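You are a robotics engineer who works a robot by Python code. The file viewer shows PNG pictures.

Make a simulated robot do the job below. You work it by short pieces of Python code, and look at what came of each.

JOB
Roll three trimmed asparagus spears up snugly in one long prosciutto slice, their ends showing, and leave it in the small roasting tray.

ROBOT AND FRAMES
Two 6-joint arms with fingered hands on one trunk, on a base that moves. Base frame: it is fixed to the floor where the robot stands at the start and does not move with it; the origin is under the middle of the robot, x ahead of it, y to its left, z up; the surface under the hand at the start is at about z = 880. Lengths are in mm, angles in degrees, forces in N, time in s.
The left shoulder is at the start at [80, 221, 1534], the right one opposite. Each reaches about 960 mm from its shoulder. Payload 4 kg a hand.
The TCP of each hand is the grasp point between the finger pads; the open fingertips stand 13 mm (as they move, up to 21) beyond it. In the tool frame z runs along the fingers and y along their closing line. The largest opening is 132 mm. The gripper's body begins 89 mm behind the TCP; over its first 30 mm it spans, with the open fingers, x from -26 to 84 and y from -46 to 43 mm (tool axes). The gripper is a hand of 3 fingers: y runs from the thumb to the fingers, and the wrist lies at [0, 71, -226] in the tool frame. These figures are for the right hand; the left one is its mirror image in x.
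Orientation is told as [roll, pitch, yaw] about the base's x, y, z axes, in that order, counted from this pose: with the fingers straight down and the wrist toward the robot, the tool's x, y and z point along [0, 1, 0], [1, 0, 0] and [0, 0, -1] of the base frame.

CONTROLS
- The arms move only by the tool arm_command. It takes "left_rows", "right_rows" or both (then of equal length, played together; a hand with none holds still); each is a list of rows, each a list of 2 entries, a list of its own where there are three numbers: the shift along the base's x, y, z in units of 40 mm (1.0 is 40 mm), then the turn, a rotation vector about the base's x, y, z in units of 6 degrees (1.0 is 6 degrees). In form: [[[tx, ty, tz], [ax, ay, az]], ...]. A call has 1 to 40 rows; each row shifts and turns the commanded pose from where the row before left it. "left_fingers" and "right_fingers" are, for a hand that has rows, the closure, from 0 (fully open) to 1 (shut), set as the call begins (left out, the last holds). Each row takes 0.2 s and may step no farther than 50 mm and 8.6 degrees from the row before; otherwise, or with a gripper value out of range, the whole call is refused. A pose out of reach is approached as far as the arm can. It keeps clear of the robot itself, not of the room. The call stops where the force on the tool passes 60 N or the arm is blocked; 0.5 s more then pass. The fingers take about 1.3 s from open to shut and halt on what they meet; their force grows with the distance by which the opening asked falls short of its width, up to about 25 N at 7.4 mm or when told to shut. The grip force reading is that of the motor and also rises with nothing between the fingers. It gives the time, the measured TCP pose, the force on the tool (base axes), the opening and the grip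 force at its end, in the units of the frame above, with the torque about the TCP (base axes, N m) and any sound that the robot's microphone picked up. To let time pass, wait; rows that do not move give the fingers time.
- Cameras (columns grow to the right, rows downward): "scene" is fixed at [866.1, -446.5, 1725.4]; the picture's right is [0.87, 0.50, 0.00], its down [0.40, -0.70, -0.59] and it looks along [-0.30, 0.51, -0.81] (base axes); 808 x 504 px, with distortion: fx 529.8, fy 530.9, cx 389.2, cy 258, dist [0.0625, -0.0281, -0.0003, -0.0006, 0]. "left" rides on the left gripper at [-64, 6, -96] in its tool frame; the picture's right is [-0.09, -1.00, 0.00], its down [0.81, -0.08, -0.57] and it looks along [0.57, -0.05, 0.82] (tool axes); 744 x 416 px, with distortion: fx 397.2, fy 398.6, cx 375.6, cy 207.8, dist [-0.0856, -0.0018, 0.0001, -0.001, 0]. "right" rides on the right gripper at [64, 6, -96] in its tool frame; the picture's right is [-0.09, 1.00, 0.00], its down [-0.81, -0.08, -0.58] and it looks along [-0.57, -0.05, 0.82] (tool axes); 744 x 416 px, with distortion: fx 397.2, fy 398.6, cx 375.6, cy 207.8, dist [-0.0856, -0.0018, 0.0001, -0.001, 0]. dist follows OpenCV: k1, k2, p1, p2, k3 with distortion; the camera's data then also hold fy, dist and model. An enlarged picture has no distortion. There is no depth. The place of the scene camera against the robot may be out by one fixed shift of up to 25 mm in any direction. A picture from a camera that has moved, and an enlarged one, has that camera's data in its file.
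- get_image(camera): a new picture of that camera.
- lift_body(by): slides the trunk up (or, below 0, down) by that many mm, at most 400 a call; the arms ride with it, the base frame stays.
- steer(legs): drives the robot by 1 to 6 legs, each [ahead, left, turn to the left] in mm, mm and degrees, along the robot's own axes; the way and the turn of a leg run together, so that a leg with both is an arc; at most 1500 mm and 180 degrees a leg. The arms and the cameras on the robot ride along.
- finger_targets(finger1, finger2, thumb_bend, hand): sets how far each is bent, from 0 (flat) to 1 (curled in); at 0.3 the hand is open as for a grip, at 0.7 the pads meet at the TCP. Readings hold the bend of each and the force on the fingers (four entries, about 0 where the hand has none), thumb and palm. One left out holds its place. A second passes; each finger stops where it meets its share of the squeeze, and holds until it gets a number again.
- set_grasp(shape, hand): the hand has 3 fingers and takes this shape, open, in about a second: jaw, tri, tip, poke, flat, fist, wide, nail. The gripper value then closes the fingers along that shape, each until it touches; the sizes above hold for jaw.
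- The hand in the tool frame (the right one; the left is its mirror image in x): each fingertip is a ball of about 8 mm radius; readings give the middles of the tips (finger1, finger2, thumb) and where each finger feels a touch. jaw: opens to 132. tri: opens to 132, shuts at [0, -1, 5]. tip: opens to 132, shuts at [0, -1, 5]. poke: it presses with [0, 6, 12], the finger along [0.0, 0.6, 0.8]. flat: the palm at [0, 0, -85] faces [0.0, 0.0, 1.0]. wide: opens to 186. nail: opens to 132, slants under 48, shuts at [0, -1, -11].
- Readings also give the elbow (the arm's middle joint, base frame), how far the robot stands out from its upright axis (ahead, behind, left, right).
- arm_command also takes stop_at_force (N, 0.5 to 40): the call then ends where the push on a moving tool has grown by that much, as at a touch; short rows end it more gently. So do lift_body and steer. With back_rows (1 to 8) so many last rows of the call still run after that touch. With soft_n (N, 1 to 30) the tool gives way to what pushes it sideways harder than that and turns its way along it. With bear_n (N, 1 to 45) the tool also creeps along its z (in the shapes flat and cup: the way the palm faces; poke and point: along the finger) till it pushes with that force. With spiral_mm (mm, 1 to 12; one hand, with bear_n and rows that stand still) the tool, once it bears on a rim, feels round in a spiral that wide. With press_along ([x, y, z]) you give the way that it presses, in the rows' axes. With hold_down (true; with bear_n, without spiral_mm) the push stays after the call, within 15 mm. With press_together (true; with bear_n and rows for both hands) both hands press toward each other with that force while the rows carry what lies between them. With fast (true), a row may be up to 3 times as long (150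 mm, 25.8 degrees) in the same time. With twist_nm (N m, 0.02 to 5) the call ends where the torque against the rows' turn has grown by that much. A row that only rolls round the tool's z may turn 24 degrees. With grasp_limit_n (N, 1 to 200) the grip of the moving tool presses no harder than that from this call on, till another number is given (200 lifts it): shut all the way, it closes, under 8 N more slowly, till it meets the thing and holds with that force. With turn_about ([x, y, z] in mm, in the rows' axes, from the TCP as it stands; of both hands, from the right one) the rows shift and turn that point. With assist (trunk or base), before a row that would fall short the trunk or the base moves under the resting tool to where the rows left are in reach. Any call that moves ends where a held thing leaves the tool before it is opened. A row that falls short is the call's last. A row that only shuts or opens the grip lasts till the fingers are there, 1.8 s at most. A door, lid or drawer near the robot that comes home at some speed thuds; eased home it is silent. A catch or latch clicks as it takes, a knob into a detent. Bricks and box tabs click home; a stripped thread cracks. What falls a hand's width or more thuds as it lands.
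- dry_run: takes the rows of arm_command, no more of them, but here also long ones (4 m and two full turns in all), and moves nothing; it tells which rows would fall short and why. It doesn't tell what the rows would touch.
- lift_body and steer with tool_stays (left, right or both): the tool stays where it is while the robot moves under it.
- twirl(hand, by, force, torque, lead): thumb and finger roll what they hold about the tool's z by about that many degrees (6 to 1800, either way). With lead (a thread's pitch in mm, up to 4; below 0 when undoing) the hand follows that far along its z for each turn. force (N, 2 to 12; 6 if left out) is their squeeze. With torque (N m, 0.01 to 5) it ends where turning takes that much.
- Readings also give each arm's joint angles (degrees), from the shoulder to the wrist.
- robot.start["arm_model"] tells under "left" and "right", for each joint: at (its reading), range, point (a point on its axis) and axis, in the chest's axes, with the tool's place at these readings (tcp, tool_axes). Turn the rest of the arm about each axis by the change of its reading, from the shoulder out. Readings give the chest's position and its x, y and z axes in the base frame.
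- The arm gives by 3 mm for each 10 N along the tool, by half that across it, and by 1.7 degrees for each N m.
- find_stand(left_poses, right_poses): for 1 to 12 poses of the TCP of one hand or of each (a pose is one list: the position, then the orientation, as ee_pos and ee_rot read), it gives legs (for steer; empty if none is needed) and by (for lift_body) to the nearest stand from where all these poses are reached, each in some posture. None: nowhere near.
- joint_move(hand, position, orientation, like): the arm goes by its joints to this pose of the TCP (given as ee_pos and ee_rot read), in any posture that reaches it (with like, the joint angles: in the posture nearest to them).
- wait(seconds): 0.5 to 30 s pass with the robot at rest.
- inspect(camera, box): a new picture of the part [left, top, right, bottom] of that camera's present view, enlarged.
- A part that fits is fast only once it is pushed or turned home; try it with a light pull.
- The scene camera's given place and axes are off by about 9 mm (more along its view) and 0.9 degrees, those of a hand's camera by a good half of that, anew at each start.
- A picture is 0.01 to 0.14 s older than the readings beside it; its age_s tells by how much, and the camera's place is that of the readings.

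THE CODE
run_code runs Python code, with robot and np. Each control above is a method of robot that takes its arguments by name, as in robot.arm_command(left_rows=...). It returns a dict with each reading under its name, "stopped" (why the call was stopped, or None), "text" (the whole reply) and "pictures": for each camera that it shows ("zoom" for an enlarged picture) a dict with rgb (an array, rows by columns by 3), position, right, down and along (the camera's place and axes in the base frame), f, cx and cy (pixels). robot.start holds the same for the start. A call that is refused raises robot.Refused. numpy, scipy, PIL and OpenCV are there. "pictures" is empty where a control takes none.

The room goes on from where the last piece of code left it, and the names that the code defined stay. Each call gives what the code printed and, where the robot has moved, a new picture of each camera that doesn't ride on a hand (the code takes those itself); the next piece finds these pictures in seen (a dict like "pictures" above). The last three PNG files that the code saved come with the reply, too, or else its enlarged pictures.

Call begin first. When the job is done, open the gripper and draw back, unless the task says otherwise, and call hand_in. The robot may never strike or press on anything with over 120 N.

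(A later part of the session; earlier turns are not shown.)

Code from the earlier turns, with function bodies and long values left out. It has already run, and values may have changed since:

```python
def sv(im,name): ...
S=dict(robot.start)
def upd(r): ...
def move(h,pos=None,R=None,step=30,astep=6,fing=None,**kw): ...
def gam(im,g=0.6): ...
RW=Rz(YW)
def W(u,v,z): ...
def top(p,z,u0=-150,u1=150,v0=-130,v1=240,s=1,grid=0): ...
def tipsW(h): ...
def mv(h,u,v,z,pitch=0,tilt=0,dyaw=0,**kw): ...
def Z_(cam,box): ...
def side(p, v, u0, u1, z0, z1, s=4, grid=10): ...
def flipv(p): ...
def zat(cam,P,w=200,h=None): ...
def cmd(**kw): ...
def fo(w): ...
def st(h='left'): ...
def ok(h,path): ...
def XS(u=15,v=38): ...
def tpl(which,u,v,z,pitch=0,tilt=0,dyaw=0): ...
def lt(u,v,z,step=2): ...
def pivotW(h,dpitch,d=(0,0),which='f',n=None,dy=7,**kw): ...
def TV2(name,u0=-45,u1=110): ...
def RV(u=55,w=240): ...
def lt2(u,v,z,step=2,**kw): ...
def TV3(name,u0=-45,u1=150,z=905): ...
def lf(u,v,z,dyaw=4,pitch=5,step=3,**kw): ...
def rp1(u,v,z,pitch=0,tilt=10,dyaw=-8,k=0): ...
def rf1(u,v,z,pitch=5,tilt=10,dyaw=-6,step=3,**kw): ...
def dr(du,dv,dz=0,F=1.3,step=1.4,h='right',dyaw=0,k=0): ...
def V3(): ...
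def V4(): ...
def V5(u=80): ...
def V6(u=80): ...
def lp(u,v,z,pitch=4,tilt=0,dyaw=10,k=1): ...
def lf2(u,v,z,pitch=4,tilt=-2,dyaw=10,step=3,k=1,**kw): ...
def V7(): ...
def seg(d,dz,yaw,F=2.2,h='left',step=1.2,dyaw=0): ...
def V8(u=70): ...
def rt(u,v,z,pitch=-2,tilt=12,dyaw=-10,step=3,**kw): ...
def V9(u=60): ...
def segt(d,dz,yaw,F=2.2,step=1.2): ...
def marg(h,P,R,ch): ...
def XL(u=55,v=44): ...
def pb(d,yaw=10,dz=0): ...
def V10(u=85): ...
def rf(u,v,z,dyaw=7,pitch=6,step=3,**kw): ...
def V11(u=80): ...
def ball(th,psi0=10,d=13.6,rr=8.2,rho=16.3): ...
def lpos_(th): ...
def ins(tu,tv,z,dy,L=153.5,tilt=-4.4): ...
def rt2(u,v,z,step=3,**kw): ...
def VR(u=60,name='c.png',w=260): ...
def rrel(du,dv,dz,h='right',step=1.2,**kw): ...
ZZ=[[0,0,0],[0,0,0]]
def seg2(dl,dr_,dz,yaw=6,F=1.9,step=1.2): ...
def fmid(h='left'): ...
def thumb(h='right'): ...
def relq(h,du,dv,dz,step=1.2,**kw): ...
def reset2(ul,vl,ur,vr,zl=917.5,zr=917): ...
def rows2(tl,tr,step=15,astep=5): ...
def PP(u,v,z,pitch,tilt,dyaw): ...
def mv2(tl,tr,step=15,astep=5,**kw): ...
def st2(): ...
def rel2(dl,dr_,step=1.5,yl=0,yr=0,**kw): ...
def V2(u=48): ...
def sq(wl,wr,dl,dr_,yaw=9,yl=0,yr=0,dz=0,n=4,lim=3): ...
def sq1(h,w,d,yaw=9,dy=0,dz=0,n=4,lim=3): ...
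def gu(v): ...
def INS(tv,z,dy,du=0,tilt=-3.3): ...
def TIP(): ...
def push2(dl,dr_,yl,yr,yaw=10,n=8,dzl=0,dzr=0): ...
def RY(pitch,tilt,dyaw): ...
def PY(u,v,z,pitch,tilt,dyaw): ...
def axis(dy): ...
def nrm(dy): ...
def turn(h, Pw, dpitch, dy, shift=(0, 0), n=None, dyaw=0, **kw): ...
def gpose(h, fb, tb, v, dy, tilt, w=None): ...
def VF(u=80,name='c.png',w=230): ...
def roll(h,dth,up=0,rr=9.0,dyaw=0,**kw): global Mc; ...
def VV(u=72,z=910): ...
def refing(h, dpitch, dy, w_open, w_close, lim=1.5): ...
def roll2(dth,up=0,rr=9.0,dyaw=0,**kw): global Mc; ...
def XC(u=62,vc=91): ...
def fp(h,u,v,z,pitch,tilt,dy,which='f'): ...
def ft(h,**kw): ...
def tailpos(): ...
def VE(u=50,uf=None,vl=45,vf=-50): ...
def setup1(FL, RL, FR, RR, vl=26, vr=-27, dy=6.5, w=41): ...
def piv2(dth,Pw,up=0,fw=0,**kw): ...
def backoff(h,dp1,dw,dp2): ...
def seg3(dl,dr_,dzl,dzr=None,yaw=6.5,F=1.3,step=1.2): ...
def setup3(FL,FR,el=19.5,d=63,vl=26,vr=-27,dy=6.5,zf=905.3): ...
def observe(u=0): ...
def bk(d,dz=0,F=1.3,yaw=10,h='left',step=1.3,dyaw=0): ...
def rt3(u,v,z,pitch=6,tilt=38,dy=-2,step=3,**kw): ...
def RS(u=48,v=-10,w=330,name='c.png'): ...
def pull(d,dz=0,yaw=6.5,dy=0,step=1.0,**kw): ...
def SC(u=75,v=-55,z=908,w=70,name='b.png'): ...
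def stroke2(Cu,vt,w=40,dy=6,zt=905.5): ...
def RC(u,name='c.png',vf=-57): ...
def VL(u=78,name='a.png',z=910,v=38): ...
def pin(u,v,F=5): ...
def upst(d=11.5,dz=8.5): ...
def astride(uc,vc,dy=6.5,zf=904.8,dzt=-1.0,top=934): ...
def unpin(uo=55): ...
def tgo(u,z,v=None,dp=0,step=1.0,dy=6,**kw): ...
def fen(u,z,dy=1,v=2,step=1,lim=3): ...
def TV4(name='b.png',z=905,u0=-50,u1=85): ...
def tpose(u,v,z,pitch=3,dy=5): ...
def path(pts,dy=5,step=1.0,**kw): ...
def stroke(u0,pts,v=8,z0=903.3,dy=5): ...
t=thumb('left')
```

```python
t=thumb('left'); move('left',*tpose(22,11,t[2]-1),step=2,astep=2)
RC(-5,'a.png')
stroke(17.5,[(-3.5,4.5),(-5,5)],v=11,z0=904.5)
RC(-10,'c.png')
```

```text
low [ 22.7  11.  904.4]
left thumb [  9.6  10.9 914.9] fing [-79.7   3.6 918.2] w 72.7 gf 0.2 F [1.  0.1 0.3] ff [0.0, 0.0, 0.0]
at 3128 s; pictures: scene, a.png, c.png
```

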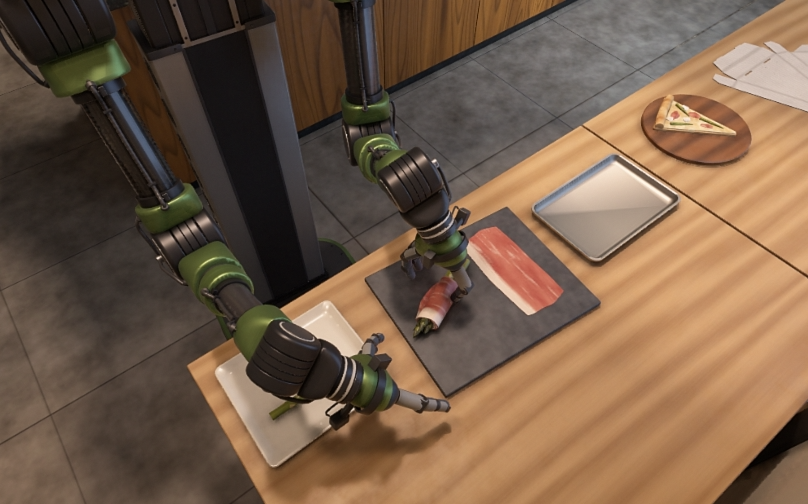

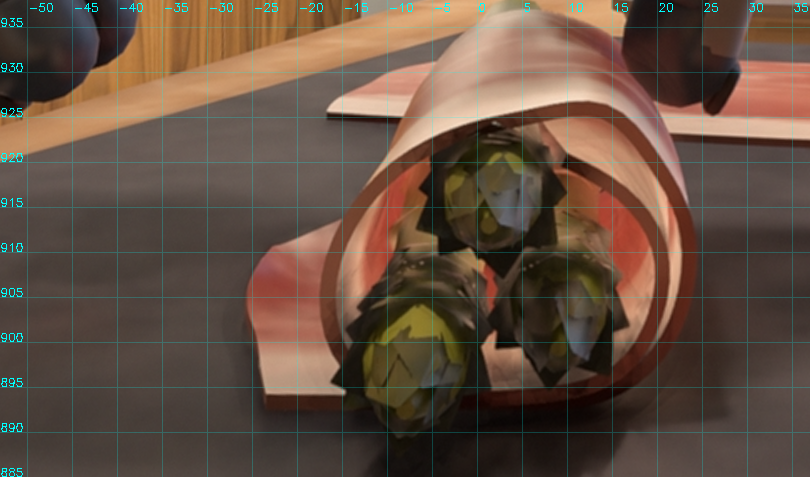

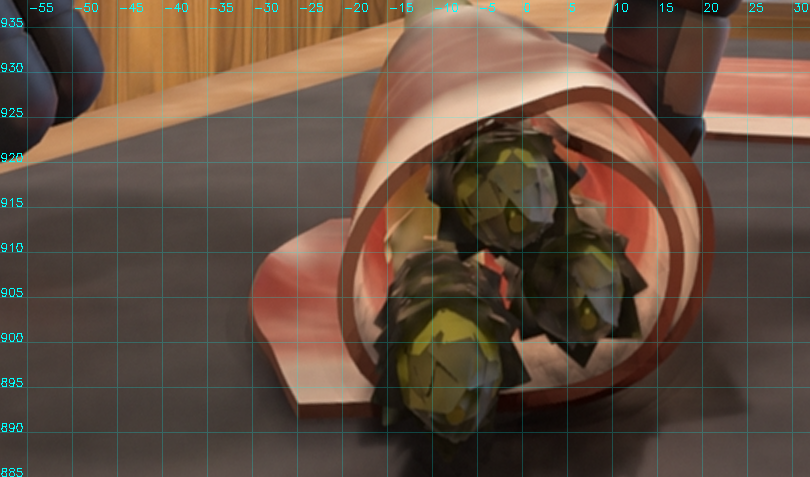

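```python
path([(-4.5,3.5),(-5,2)])
RC(-10,'a.png')
TV4('b.png',u0=-80,u1=55)
```

```text
left thumb [ -1.1   9.5 919.8] fing [-90.4   2.2 923.1] w 73.3 gf 0.1 F [-0.7 -0.4 -0.1] ff [0.1, 0.0, 0.0]
at 3131 s; pictures: scene, a.png, b.png
```

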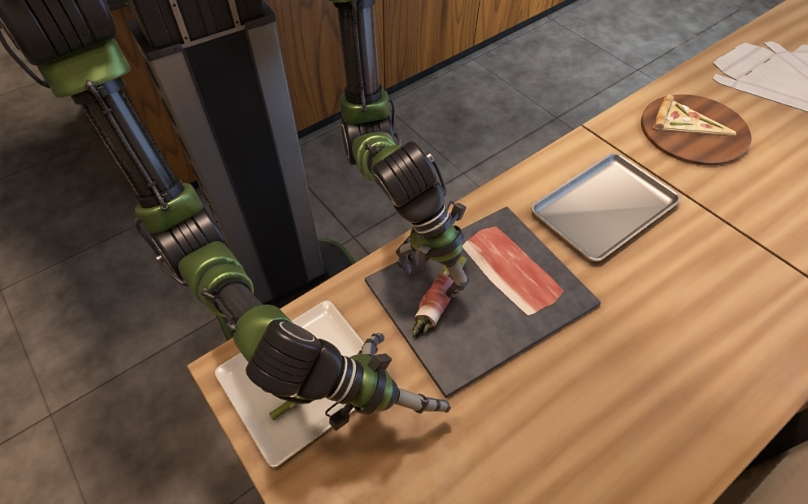

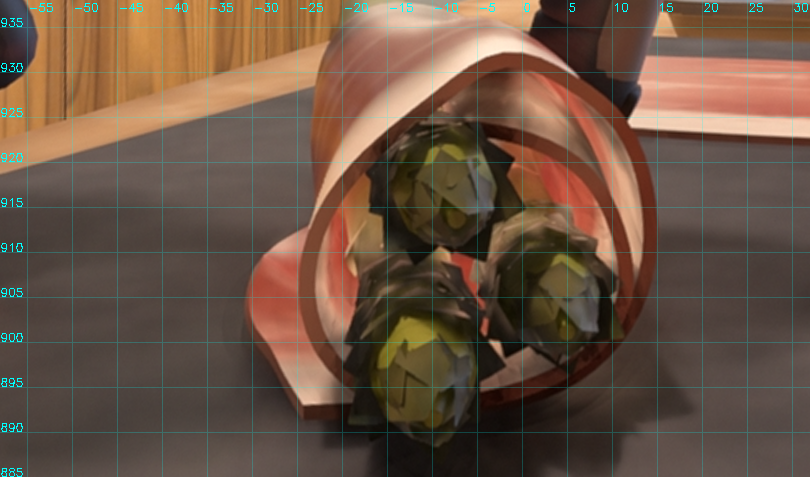

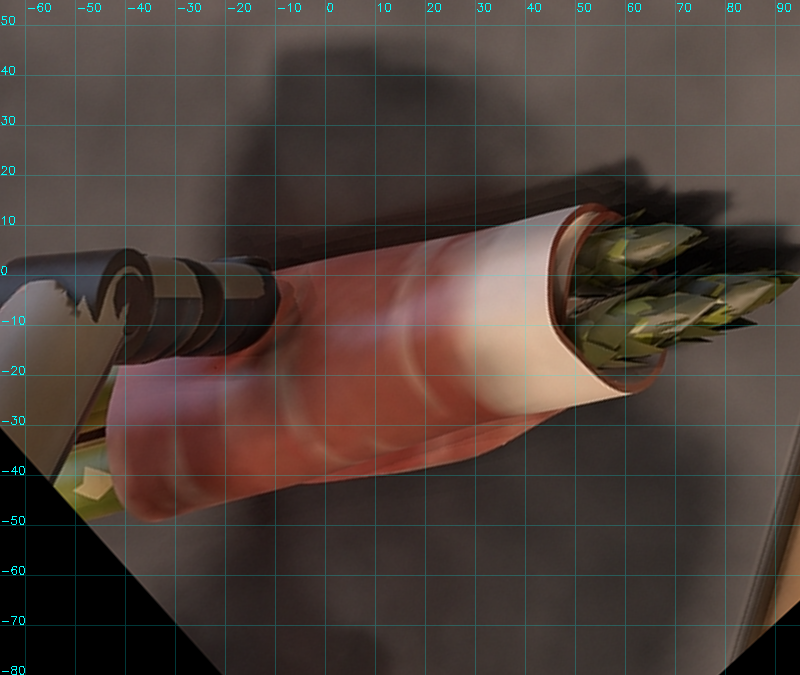

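```python
path([(3,-2.5),(4,-4),(4,-4),(4,-1)],dy=10)
RC(-5,'a.png')
relq('left',5,0,0,2); relq('left',0,0,35,5)
mv('left',-5,70,978,0,-20,12,fing=0)
mv('left',-45,165,978,0,-42,12)
mv('left',-45,165,932,0,-42,12)
TV4('b.png',u0=-80,u1=55)
VL(-22,'c.png')
```

```text
left thumb [ 15.3  11.8 908.5] fing [-74.    4.6 911.8] w 73.0 gf 0.1 F [ 0.5  0.6 -1.1] ff [0.1, 0.1, 0.0]
at 3143 s; pictures: scene, a.png, b.png, c.png
```

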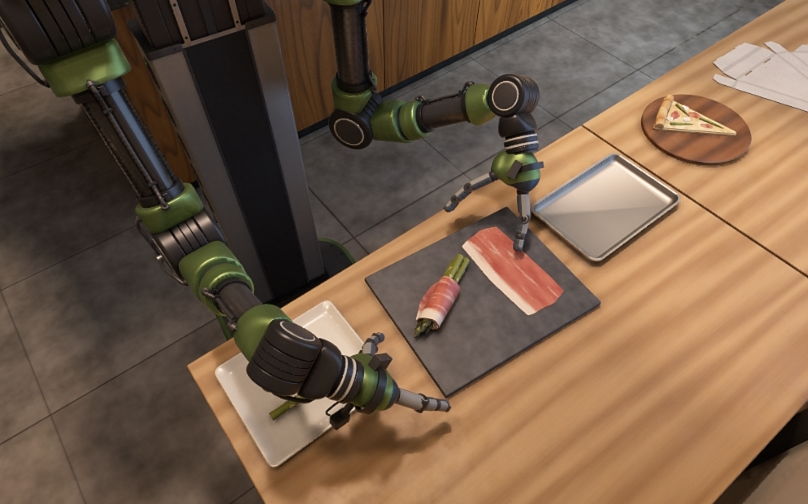

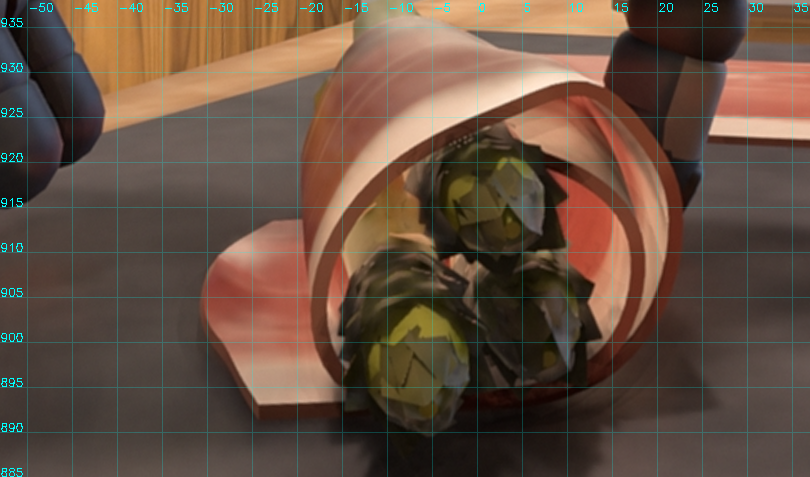

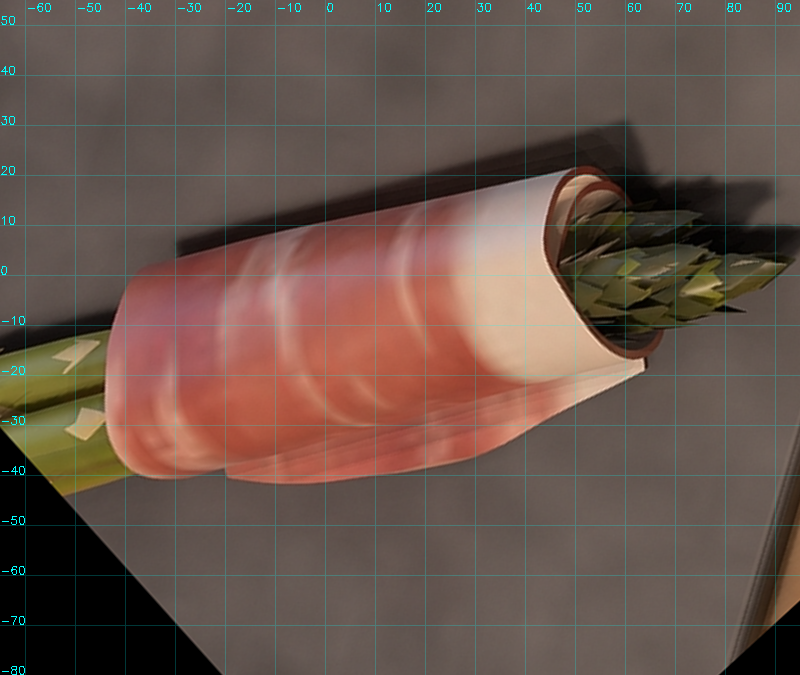

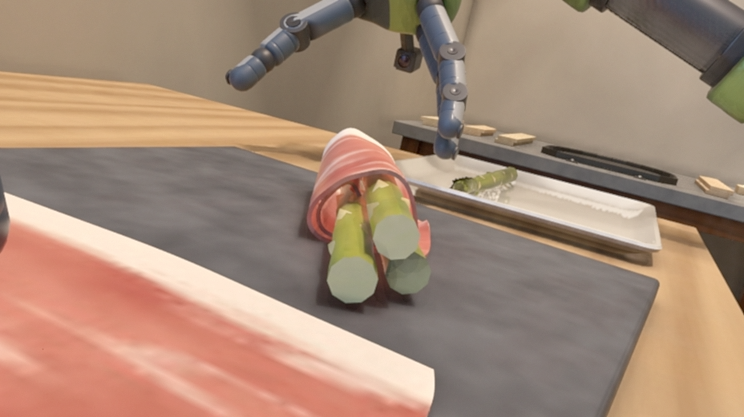

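```python
pl=zat('left',W(-22,36,908),200); sv(gam(side(pl,34,-62,18,885,938,s=9,grid=5),0.8),'a.png')
pl=zat('left',W(-38,90,908),260); sv(gam(side(pl,100,-80,0,885,938,s=9,grid=5),0.8),'c.png')
ps=Z_('scene',[395,240,495,345]); sv(top(ps,908,-90,50,-100,125,s=3.6,grid=10),'b.png')
```

```text
at 3143 s; pictures: a.png, c.png, b.png
```

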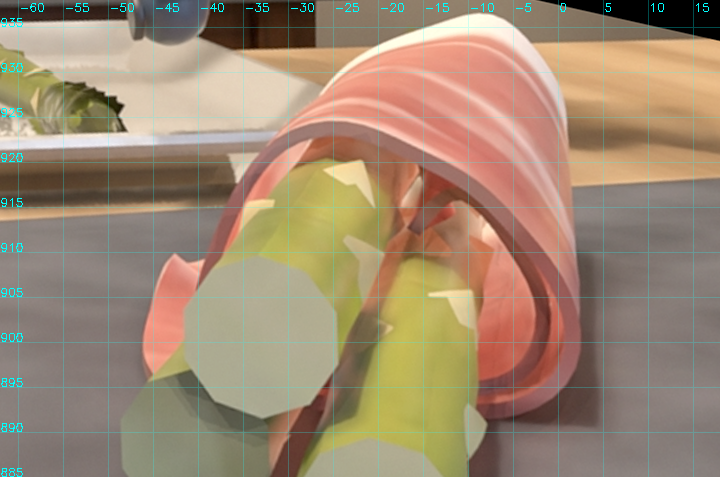

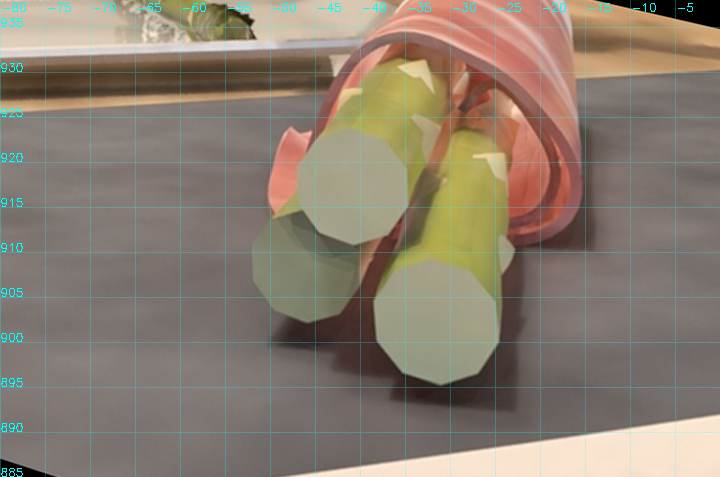

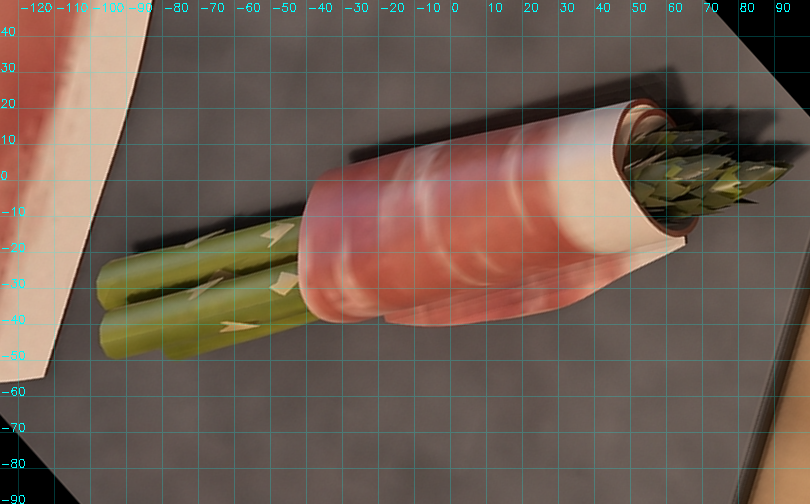

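```python
def lt(u,v,z,pitch=8,tilt=-38,dy=14,step=3,**kw): return move('left',*fp('left',u,v,z,pitch,tilt,dy,which='t'),step=step,astep=4,**kw)
mv('left',-45,165,950,0,-42,12,fing=fo(62)); cmd(left_rows=[ZZ]*5)
print(ok('left',[fp('left',-45,112,935,8,-38,14,which='t'),fp('left',-37,80,919,8,-38,14,which='t'),fp('left',-27,85,904,8,-38,14,which='t')]))
lt(-45,114,940,step=8); lt(-44.5,109,920,step=3,stop_at_force=2.5); st2()
def LV(P,name='a.png',w=420): pl=zat('left',W(*P),w); sv(gam(flipv(pl),0.8),name)
def TV5(name='b.png',z=908,u0=-90,u1=50): 
    ps=Z_('scene',[395,240,495,345]); sv(top(ps,z,u0,u1,-110,115,s=3.6,grid=10),name)
LV((-40,92,915)); TV5()
```

```text
(4, 'every row is in reach')
left f [-123.5, 98.0, 921.8] [-116.9, 80.1, 936.8] t [-43.9, 109.0, 919.8] w 62.5 F [-0.6 -0.1 -1. ] ff [0.0, 0.1, 0.0]
right f [-28.2, -162.7, 918.8] [-29.7, -144.7, 934.9] t [119.8, -163.3, 933.5] w 132.1 F [ 0.4 -0.3 -0.2] ff [0.0, 0.0, 0.0]
at 3149 s; pictures: scene, a.png, b.png
```

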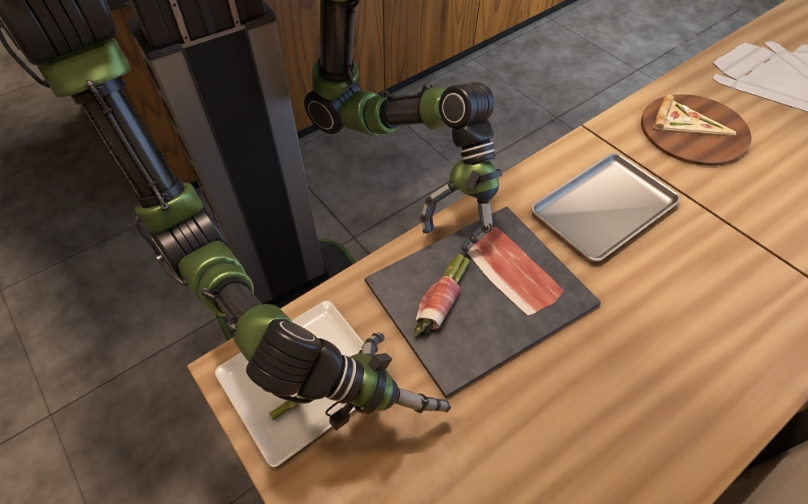

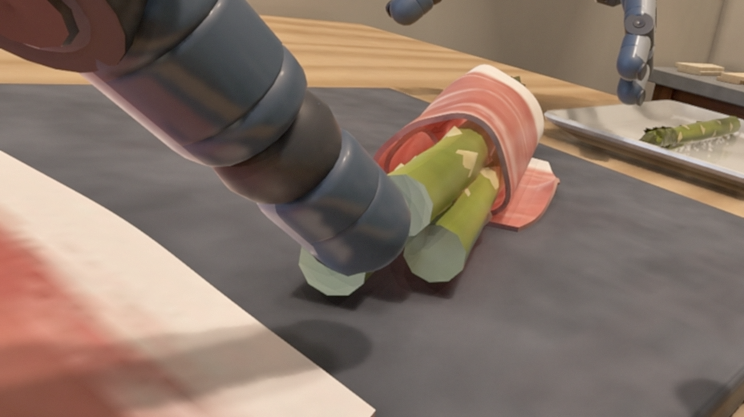

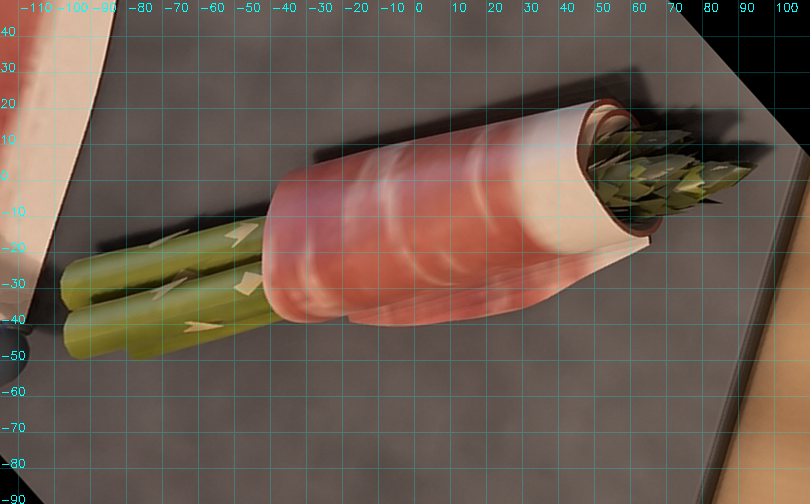

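```python
def axp(d,dz=0,yaw=14,step=1.5,lim=2.5):
    a=np.radians(yaw); relq('left',d*np.sin(a),-d*np.cos(a),dz,step,stop_at_force=lim); st('left')
axp(20)
TV5('a.png')
axp(9)
TV5('b.png'); LV((-36,75,915),'c.png')
```

```text
left thumb [-40.2  89.  920.2] fing [-116.4   69.1  929.7] w 62.5 gf 0.1 F [-0.2  0.5 -0.4] ff [0.0, 0.0, 0.2]
left thumb [-38.4  80.1 919. ] fing [-114.7   60.2  928.5] w 62.4 gf 0.2 F [-0.7  0.7  0.4] ff [0.0, 0.0, 0.3]
at 3155 s; pictures: scene, a.png, b.png, c.png
```

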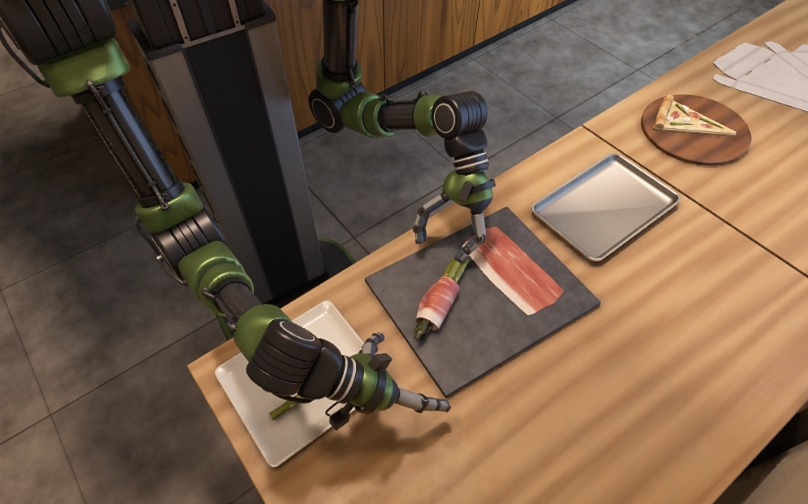

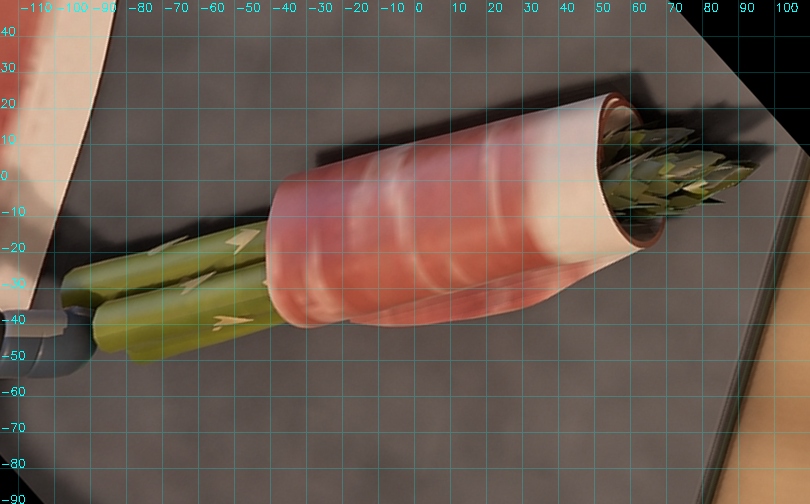

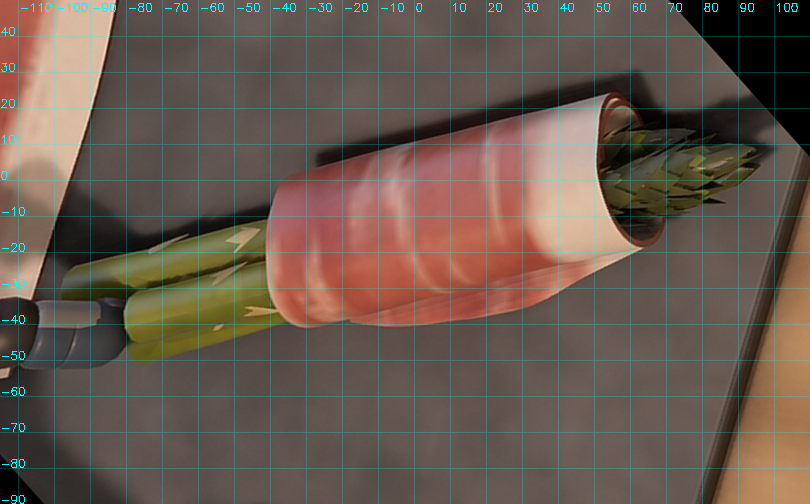

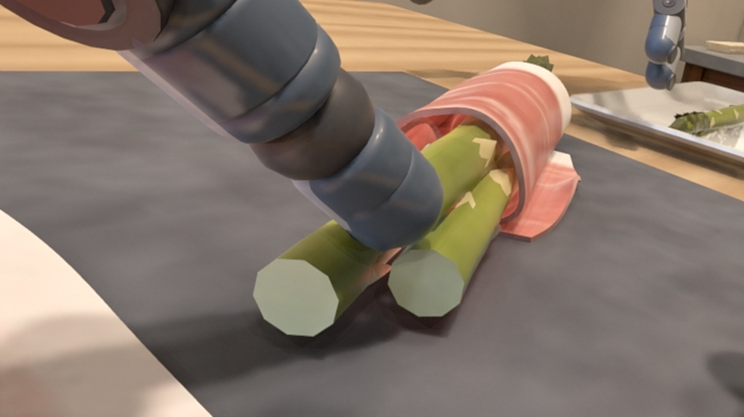

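```python
axp(-14,3,step=3); lt(-35,118,922,step=4); lt(-33.5,116,905,step=2.5,stop_at_force=2.5); st2()
TV5('a.png'); RC(0)
```

```text
left thumb [-43.2  93.6 922.7] fing [-119.5   73.7  932.2] w 62.4 gf 0.0 F [-0.5 -0.  -0.3] ff [0.0, 0.1, 0.0]
left f [-112.4, 106.4, 908.2] [-105.8, 88.5, 923.2] t [-32.8, 117.4, 906.2] w 62.4 F [-0.2  0.3  0. ] ff [0.0, 0.0, 0.1]
right f [-28.1, -162.6, 918.8] [-29.6, -144.7, 934.9] t [119.9, -163.3, 933.5] w 132.1 F [ 0.6  0.2 -0.4] ff [0.1, 0.0, 0.1]
at 3160 s; pictures: scene, a.png, c.png
```

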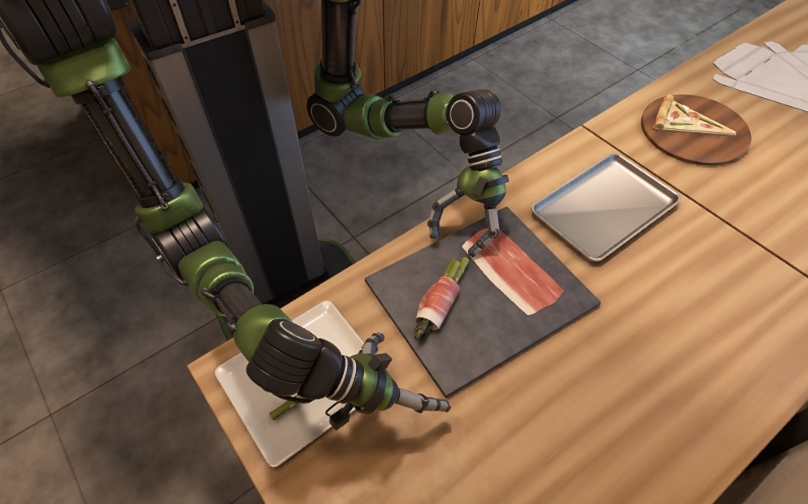

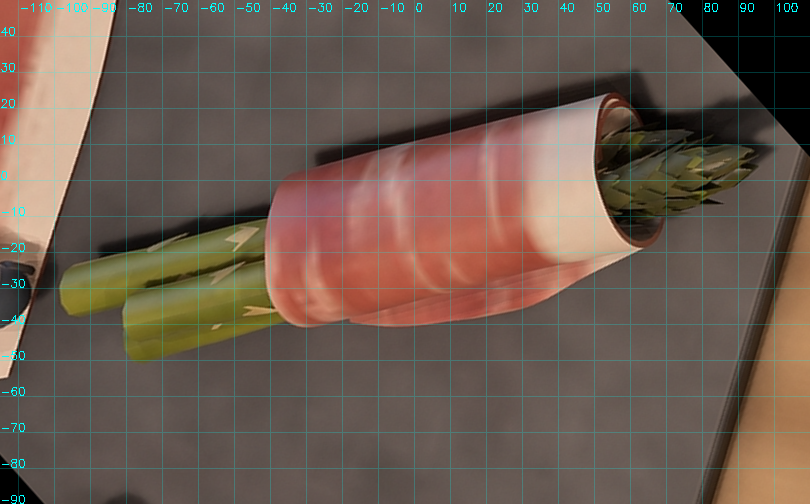

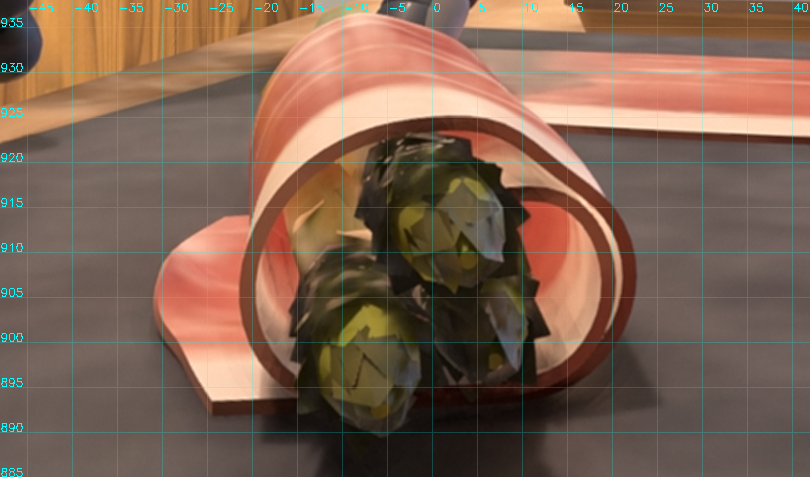

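```python
axp(20,-1.5)
TV5('a.png')
axp(11)
TV5('b.png'); RC(0)
```

```text
left thumb [-29.1  99.6 903.3] fing [-105.2   78.8  912.7] w 61.9 gf 0.0 F [-0.1  1.5  1. ] ff [0.0, 0.0, 2.1]
left thumb [-26.1  89.6 904.5] fing [-102.7   68.7  913.8] w 62.6 gf 0.0 F [0.1 1.5 2.9] ff [0.0, 0.0, 2.9]
at 3166 s; pictures: scene, a.png, b.png, c.png
```

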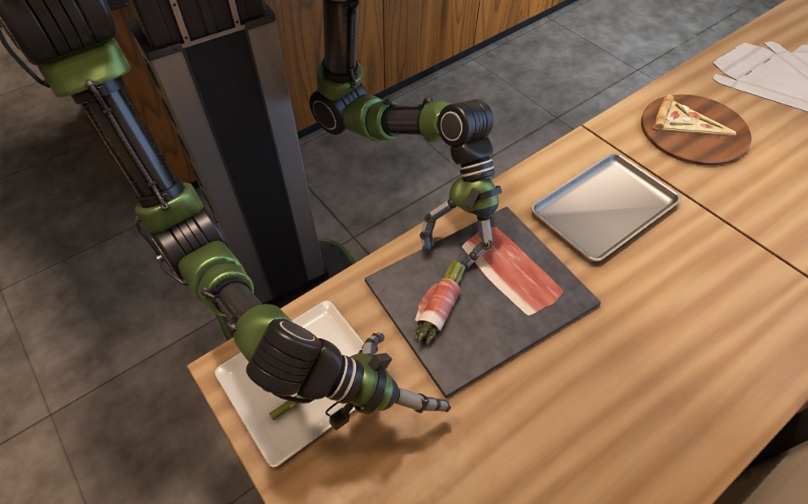

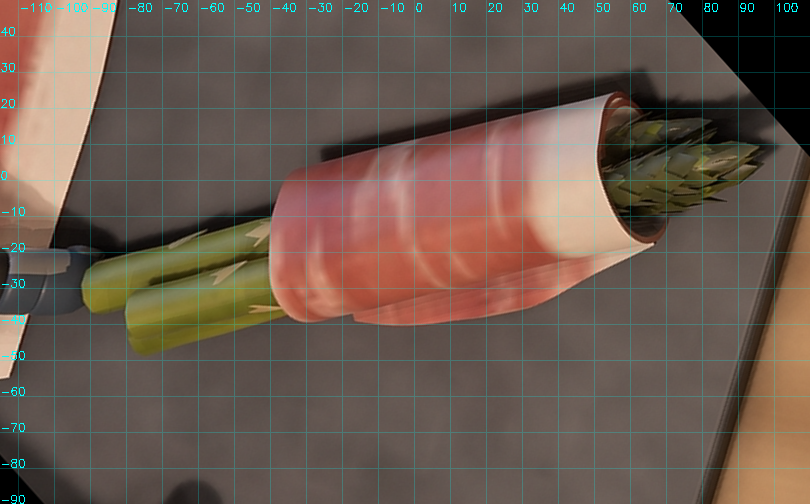

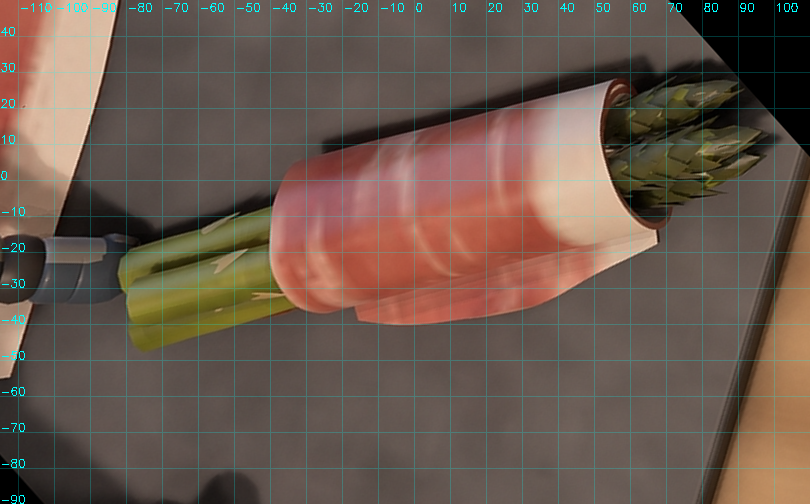

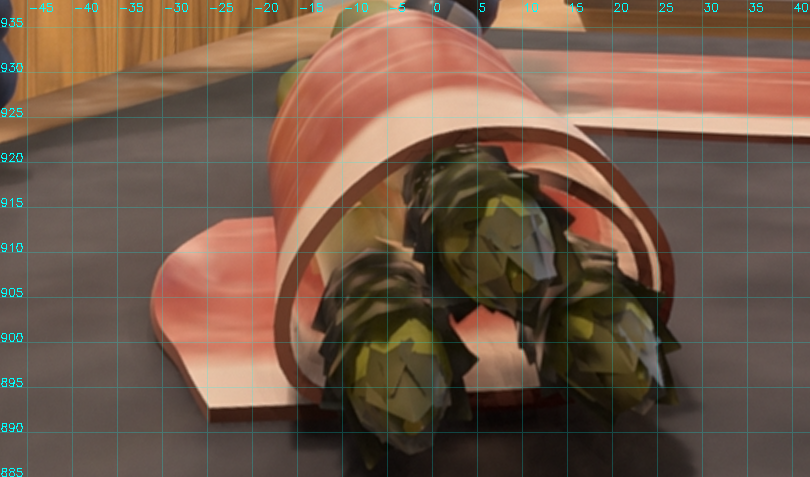

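```python
axp(-4,3,step=1.5,lim=6); axp(-8,12,step=3,lim=6)
mv('left',-45,165,960,0,-42,14,fing=0); mv('left',-45,165,932,0,-42,14)
TV5('b.png'); RC(3); VL(-22,'a.png')
```

```text
left thumb [-28.6  90.2 907.1] fing [-104.    70.3  916.9] w 62.1 gf 0.1 F [-0.6 -0.7  0. ] ff [0.0, 0.1, 0.0]
left thumb [-28.7  99.  916.8] fing [-106.    78.7  926.9] w 62.4 gf 0.0 F [ 0.8 -0.1  0.5] ff [0.0, 0.1, 0.1]
at 3171 s; pictures: scene, b.png, c.png, a.png
```

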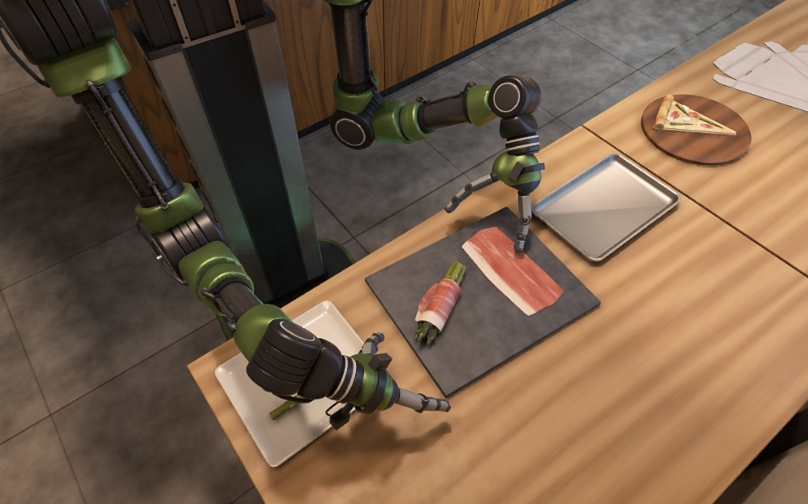

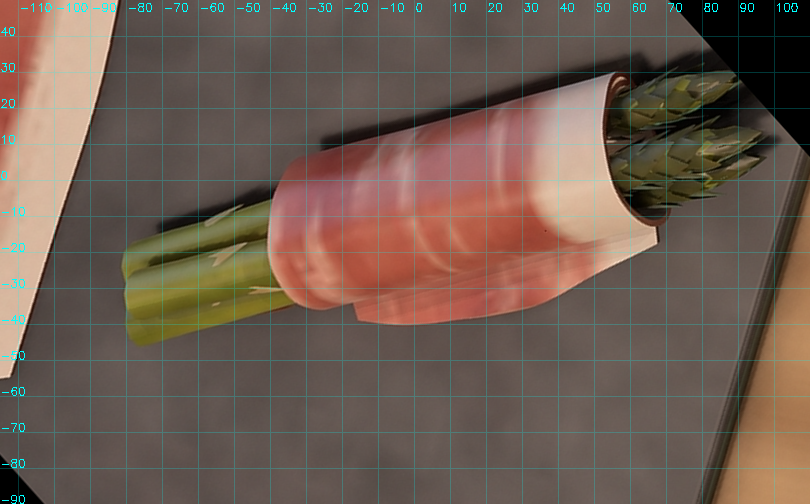

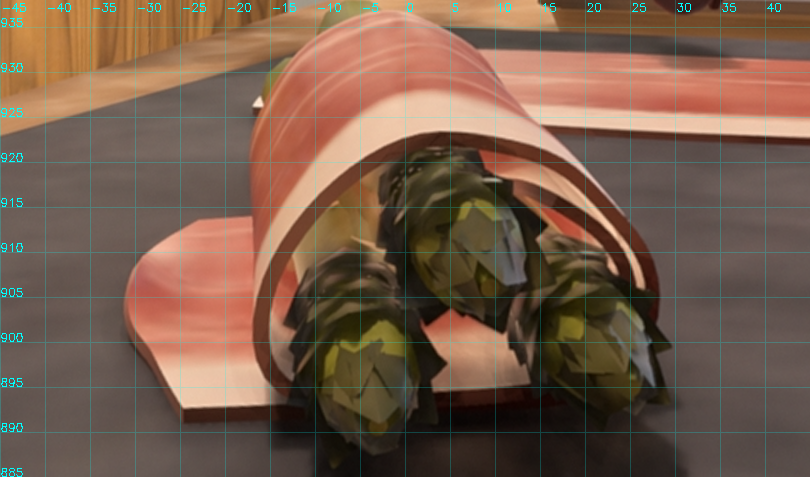

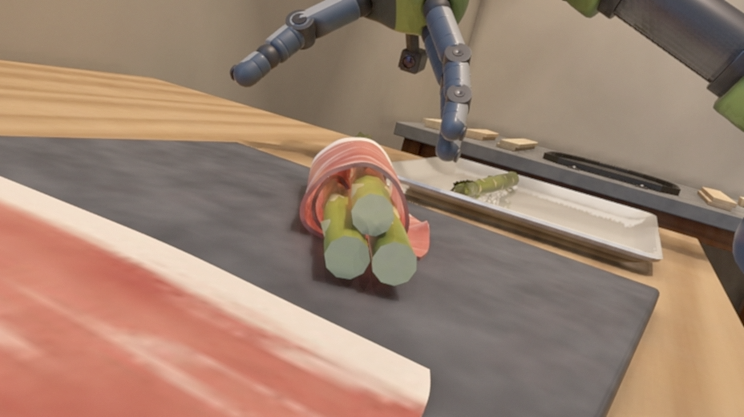

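```python
def cpose(uc,vc,z,incl=0,dy=14,tilt=1.5,h='left'):
    # middle between thumb ball and finger balls at (uc,vc,z); incl>0: thumb higher
    T=np.array(S[h+'_fingertips']); f=(T[0]+T[1])/2; t=T[2]
    best=None
    for p in np.arange(-60,40,0.1):
        R=RY(p,tilt,dy); d=R@(t-f); a=np.degrees(np.arcsin(d[2]/np.linalg.norm(d)))
        if best is None or abs(a-incl)<best[0]: best=(abs(a-incl),R,p)
    R=best[1]; return W(uc,vc,z)-R@((t+f)/2),R
def cen(h='left'):
    t=thumb(h); f=fmid(h); d=t-f; return (t+f)/2, np.degrees(np.arctan2(d[2],np.hypot(d[0],d[1]))), np.degrees(np.arctan2(d[1],d[0])), np.linalg.norm(d)
def sc(h='left'):
    c,i,y,d=cen(h); T=tipsW(h); print('c',c.round(1),'incl %.1f yaw %.1f d %.1f'%(i,y,d),'z',T[:,2].round(1),'F',(np.array(S[h+'_ft_force'])@RW).round(1),'ff',[S[h+'_finger forces'][k] for k in(0,1,4)])
mv('left',-45,165,978,0,-42,14,fing=fo(56))
mv('left',-15,50,978,0,-10,14); cmd(left_rows=[ZZ]*2)
move('left',*cpose(-7,0,945,-1),step=8,astep=4); sc()
move('left',*cpose(-7,0,916,-1),step=4,astep=3,stop_at_force=2.5); sc()
RC(3); TV5()
```

```text
c [ -7.2   0.5 945.4] incl -1.2 yaw 13.7 d 73.3 z [946.7 945.6 944.6] F [-0.5  0.1  0.2] ff [0.0, 0.1, 0.0]
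c [ -6.8   0.1 916.5] incl -0.6 yaw 13.8 d 73.3 z [917.3 916.4 916.1] F [ 0.3 -0.3  1.1] ff [0.0, 0.0, 0.0]
at 3180 s; pictures: scene, c.png, b.png
```

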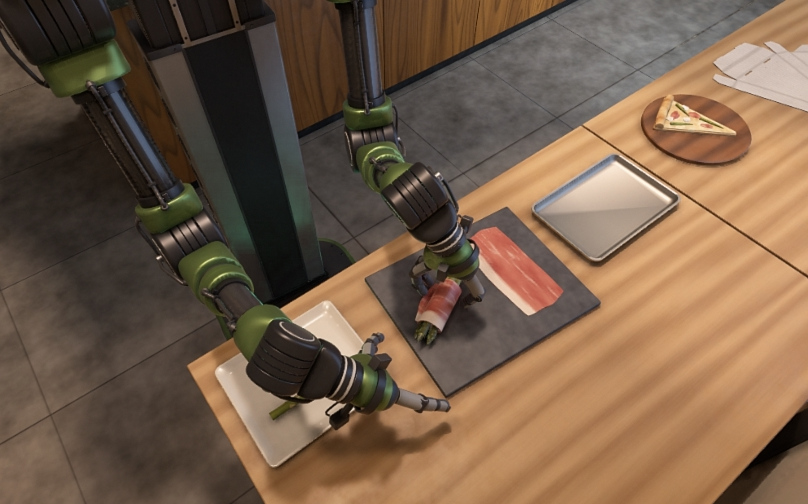

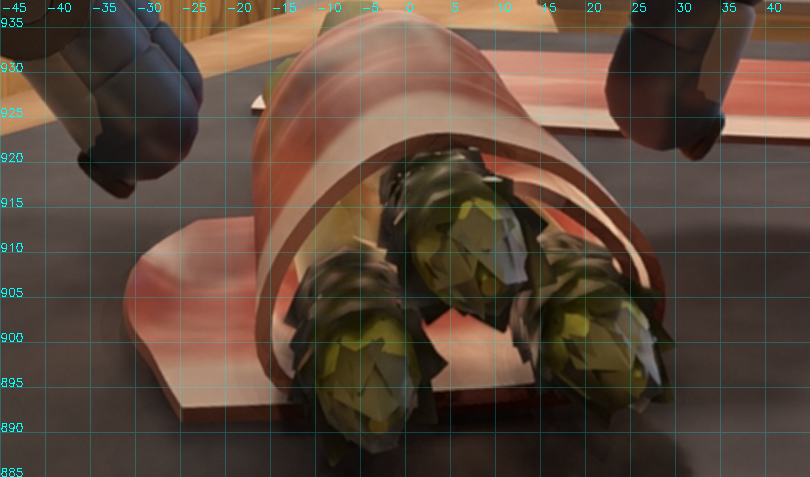

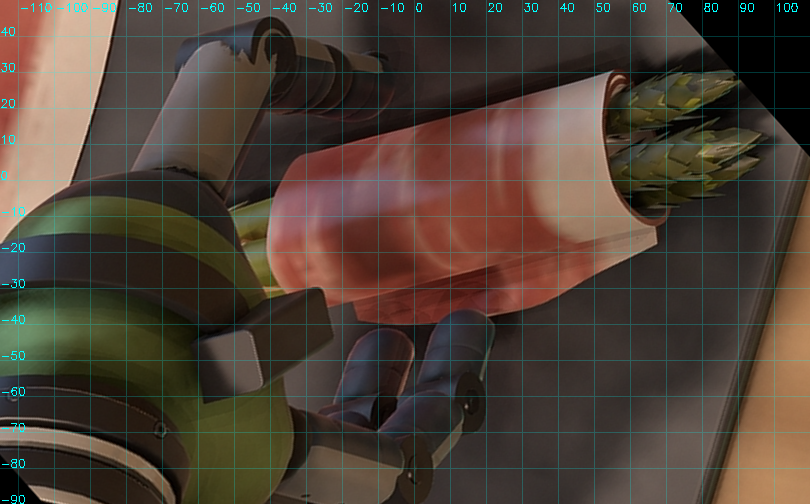

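```python
move('left',*cpose(-7,-1,908,-1.3),step=2,astep=3,stop_at_force=2.5)
c=cen()[0]; relq('left',-7-c[0],0,904.6-c[2],1.0,stop_at_force=2.5); sc()
sq1('left',44,0,n=5,lim=3); sc()
RC(3,'a.png')
sq1('left',28,0,n=10,lim=3); sc(); print(S['left_width'])
RC(3); TV5()
```

```text
c [ -6.3  -1.  904.9] incl -1.5 yaw 13.1 d 73.3 z [906.4 905.3 903.9] F [ 0.4 -0.2  0.1] ff [0.0, 0.0, 0.0]
c [ -6.   -0.8 904.6] incl -1.9 yaw 13.9 d 62.7 z [905.6 905.8 903.6] F [-0.7  0.6 -0.5] ff [0.1, 0.0, 0.1]
c [ -6.4  -0.2 904.9] incl -0.8 yaw 14.9 d 51.7 z [905.6 905.  904.6] F [-1.4  0.8  0.7] ff [0.0, 0.0, 0.0]
34.7
at 3188 s; pictures: scene, a.png, c.png, b.png
```

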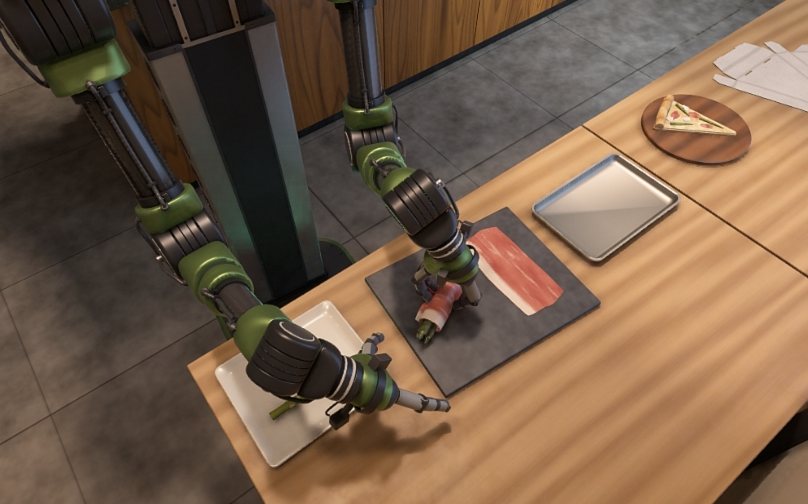

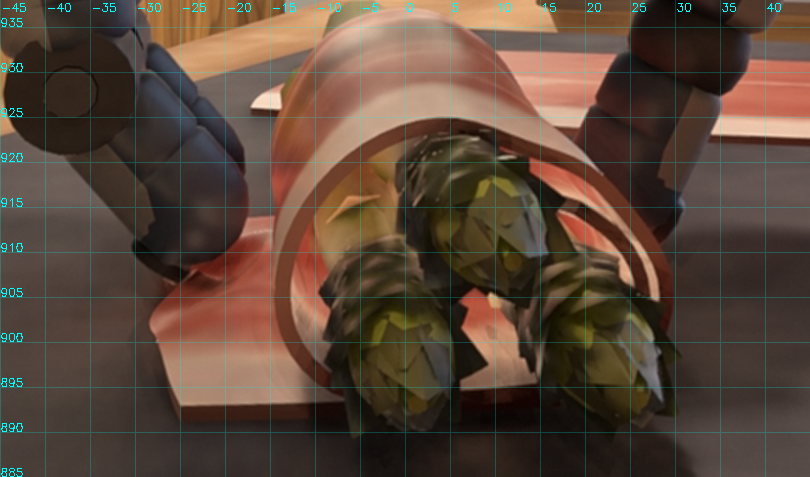

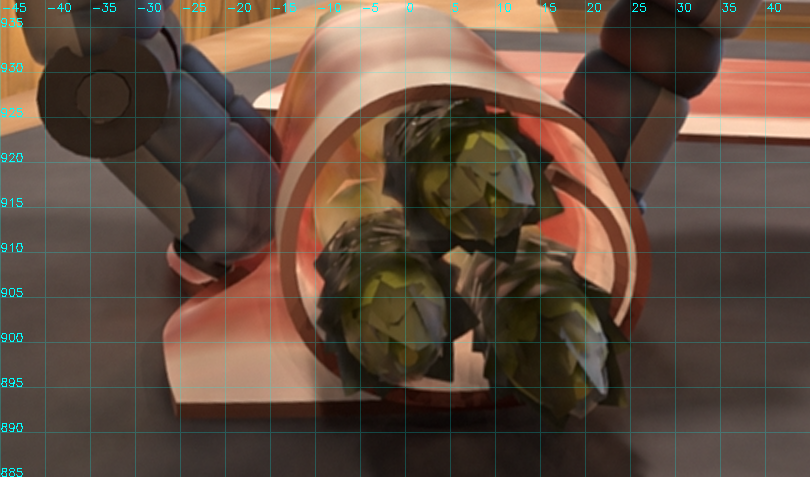

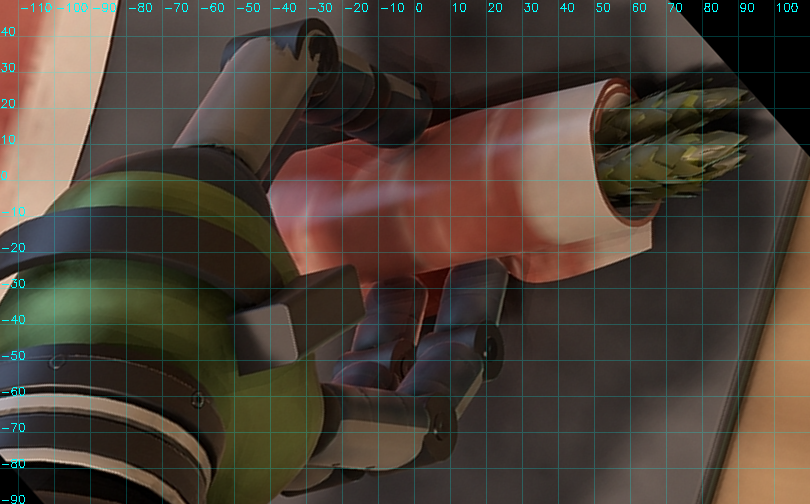

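```python
SC(-25,-15,z=900,w=50,name='b.png')
pr=zat('right',W(-28,-18,900),110); sv(gam(pr['rgb'],0.8) if isinstance(pr,dict) else pr,'a.png')
pl=zat('left',W(-28,-5,900),300); sv(gam(flipv(pl),0.8),'c.png')
r=upd(robot.wait(seconds=0.6)); sc(); print(S['left_width'],S['left_finger_force'],S['left_finger forces'])
```

```text
c [ -6.4  -0.2 904.9] incl -0.8 yaw 14.9 d 51.7 z [905.6 905.  904.6] F [-1.  -0.3  0.9] ff [0.0, 0.0, 0.0]
34.7 2.9 [0.0, 0.0, 0.0, 0.1, 0.0, 0.1]
at 3189 s; pictures: scene, b.png, a.png, c.png
```

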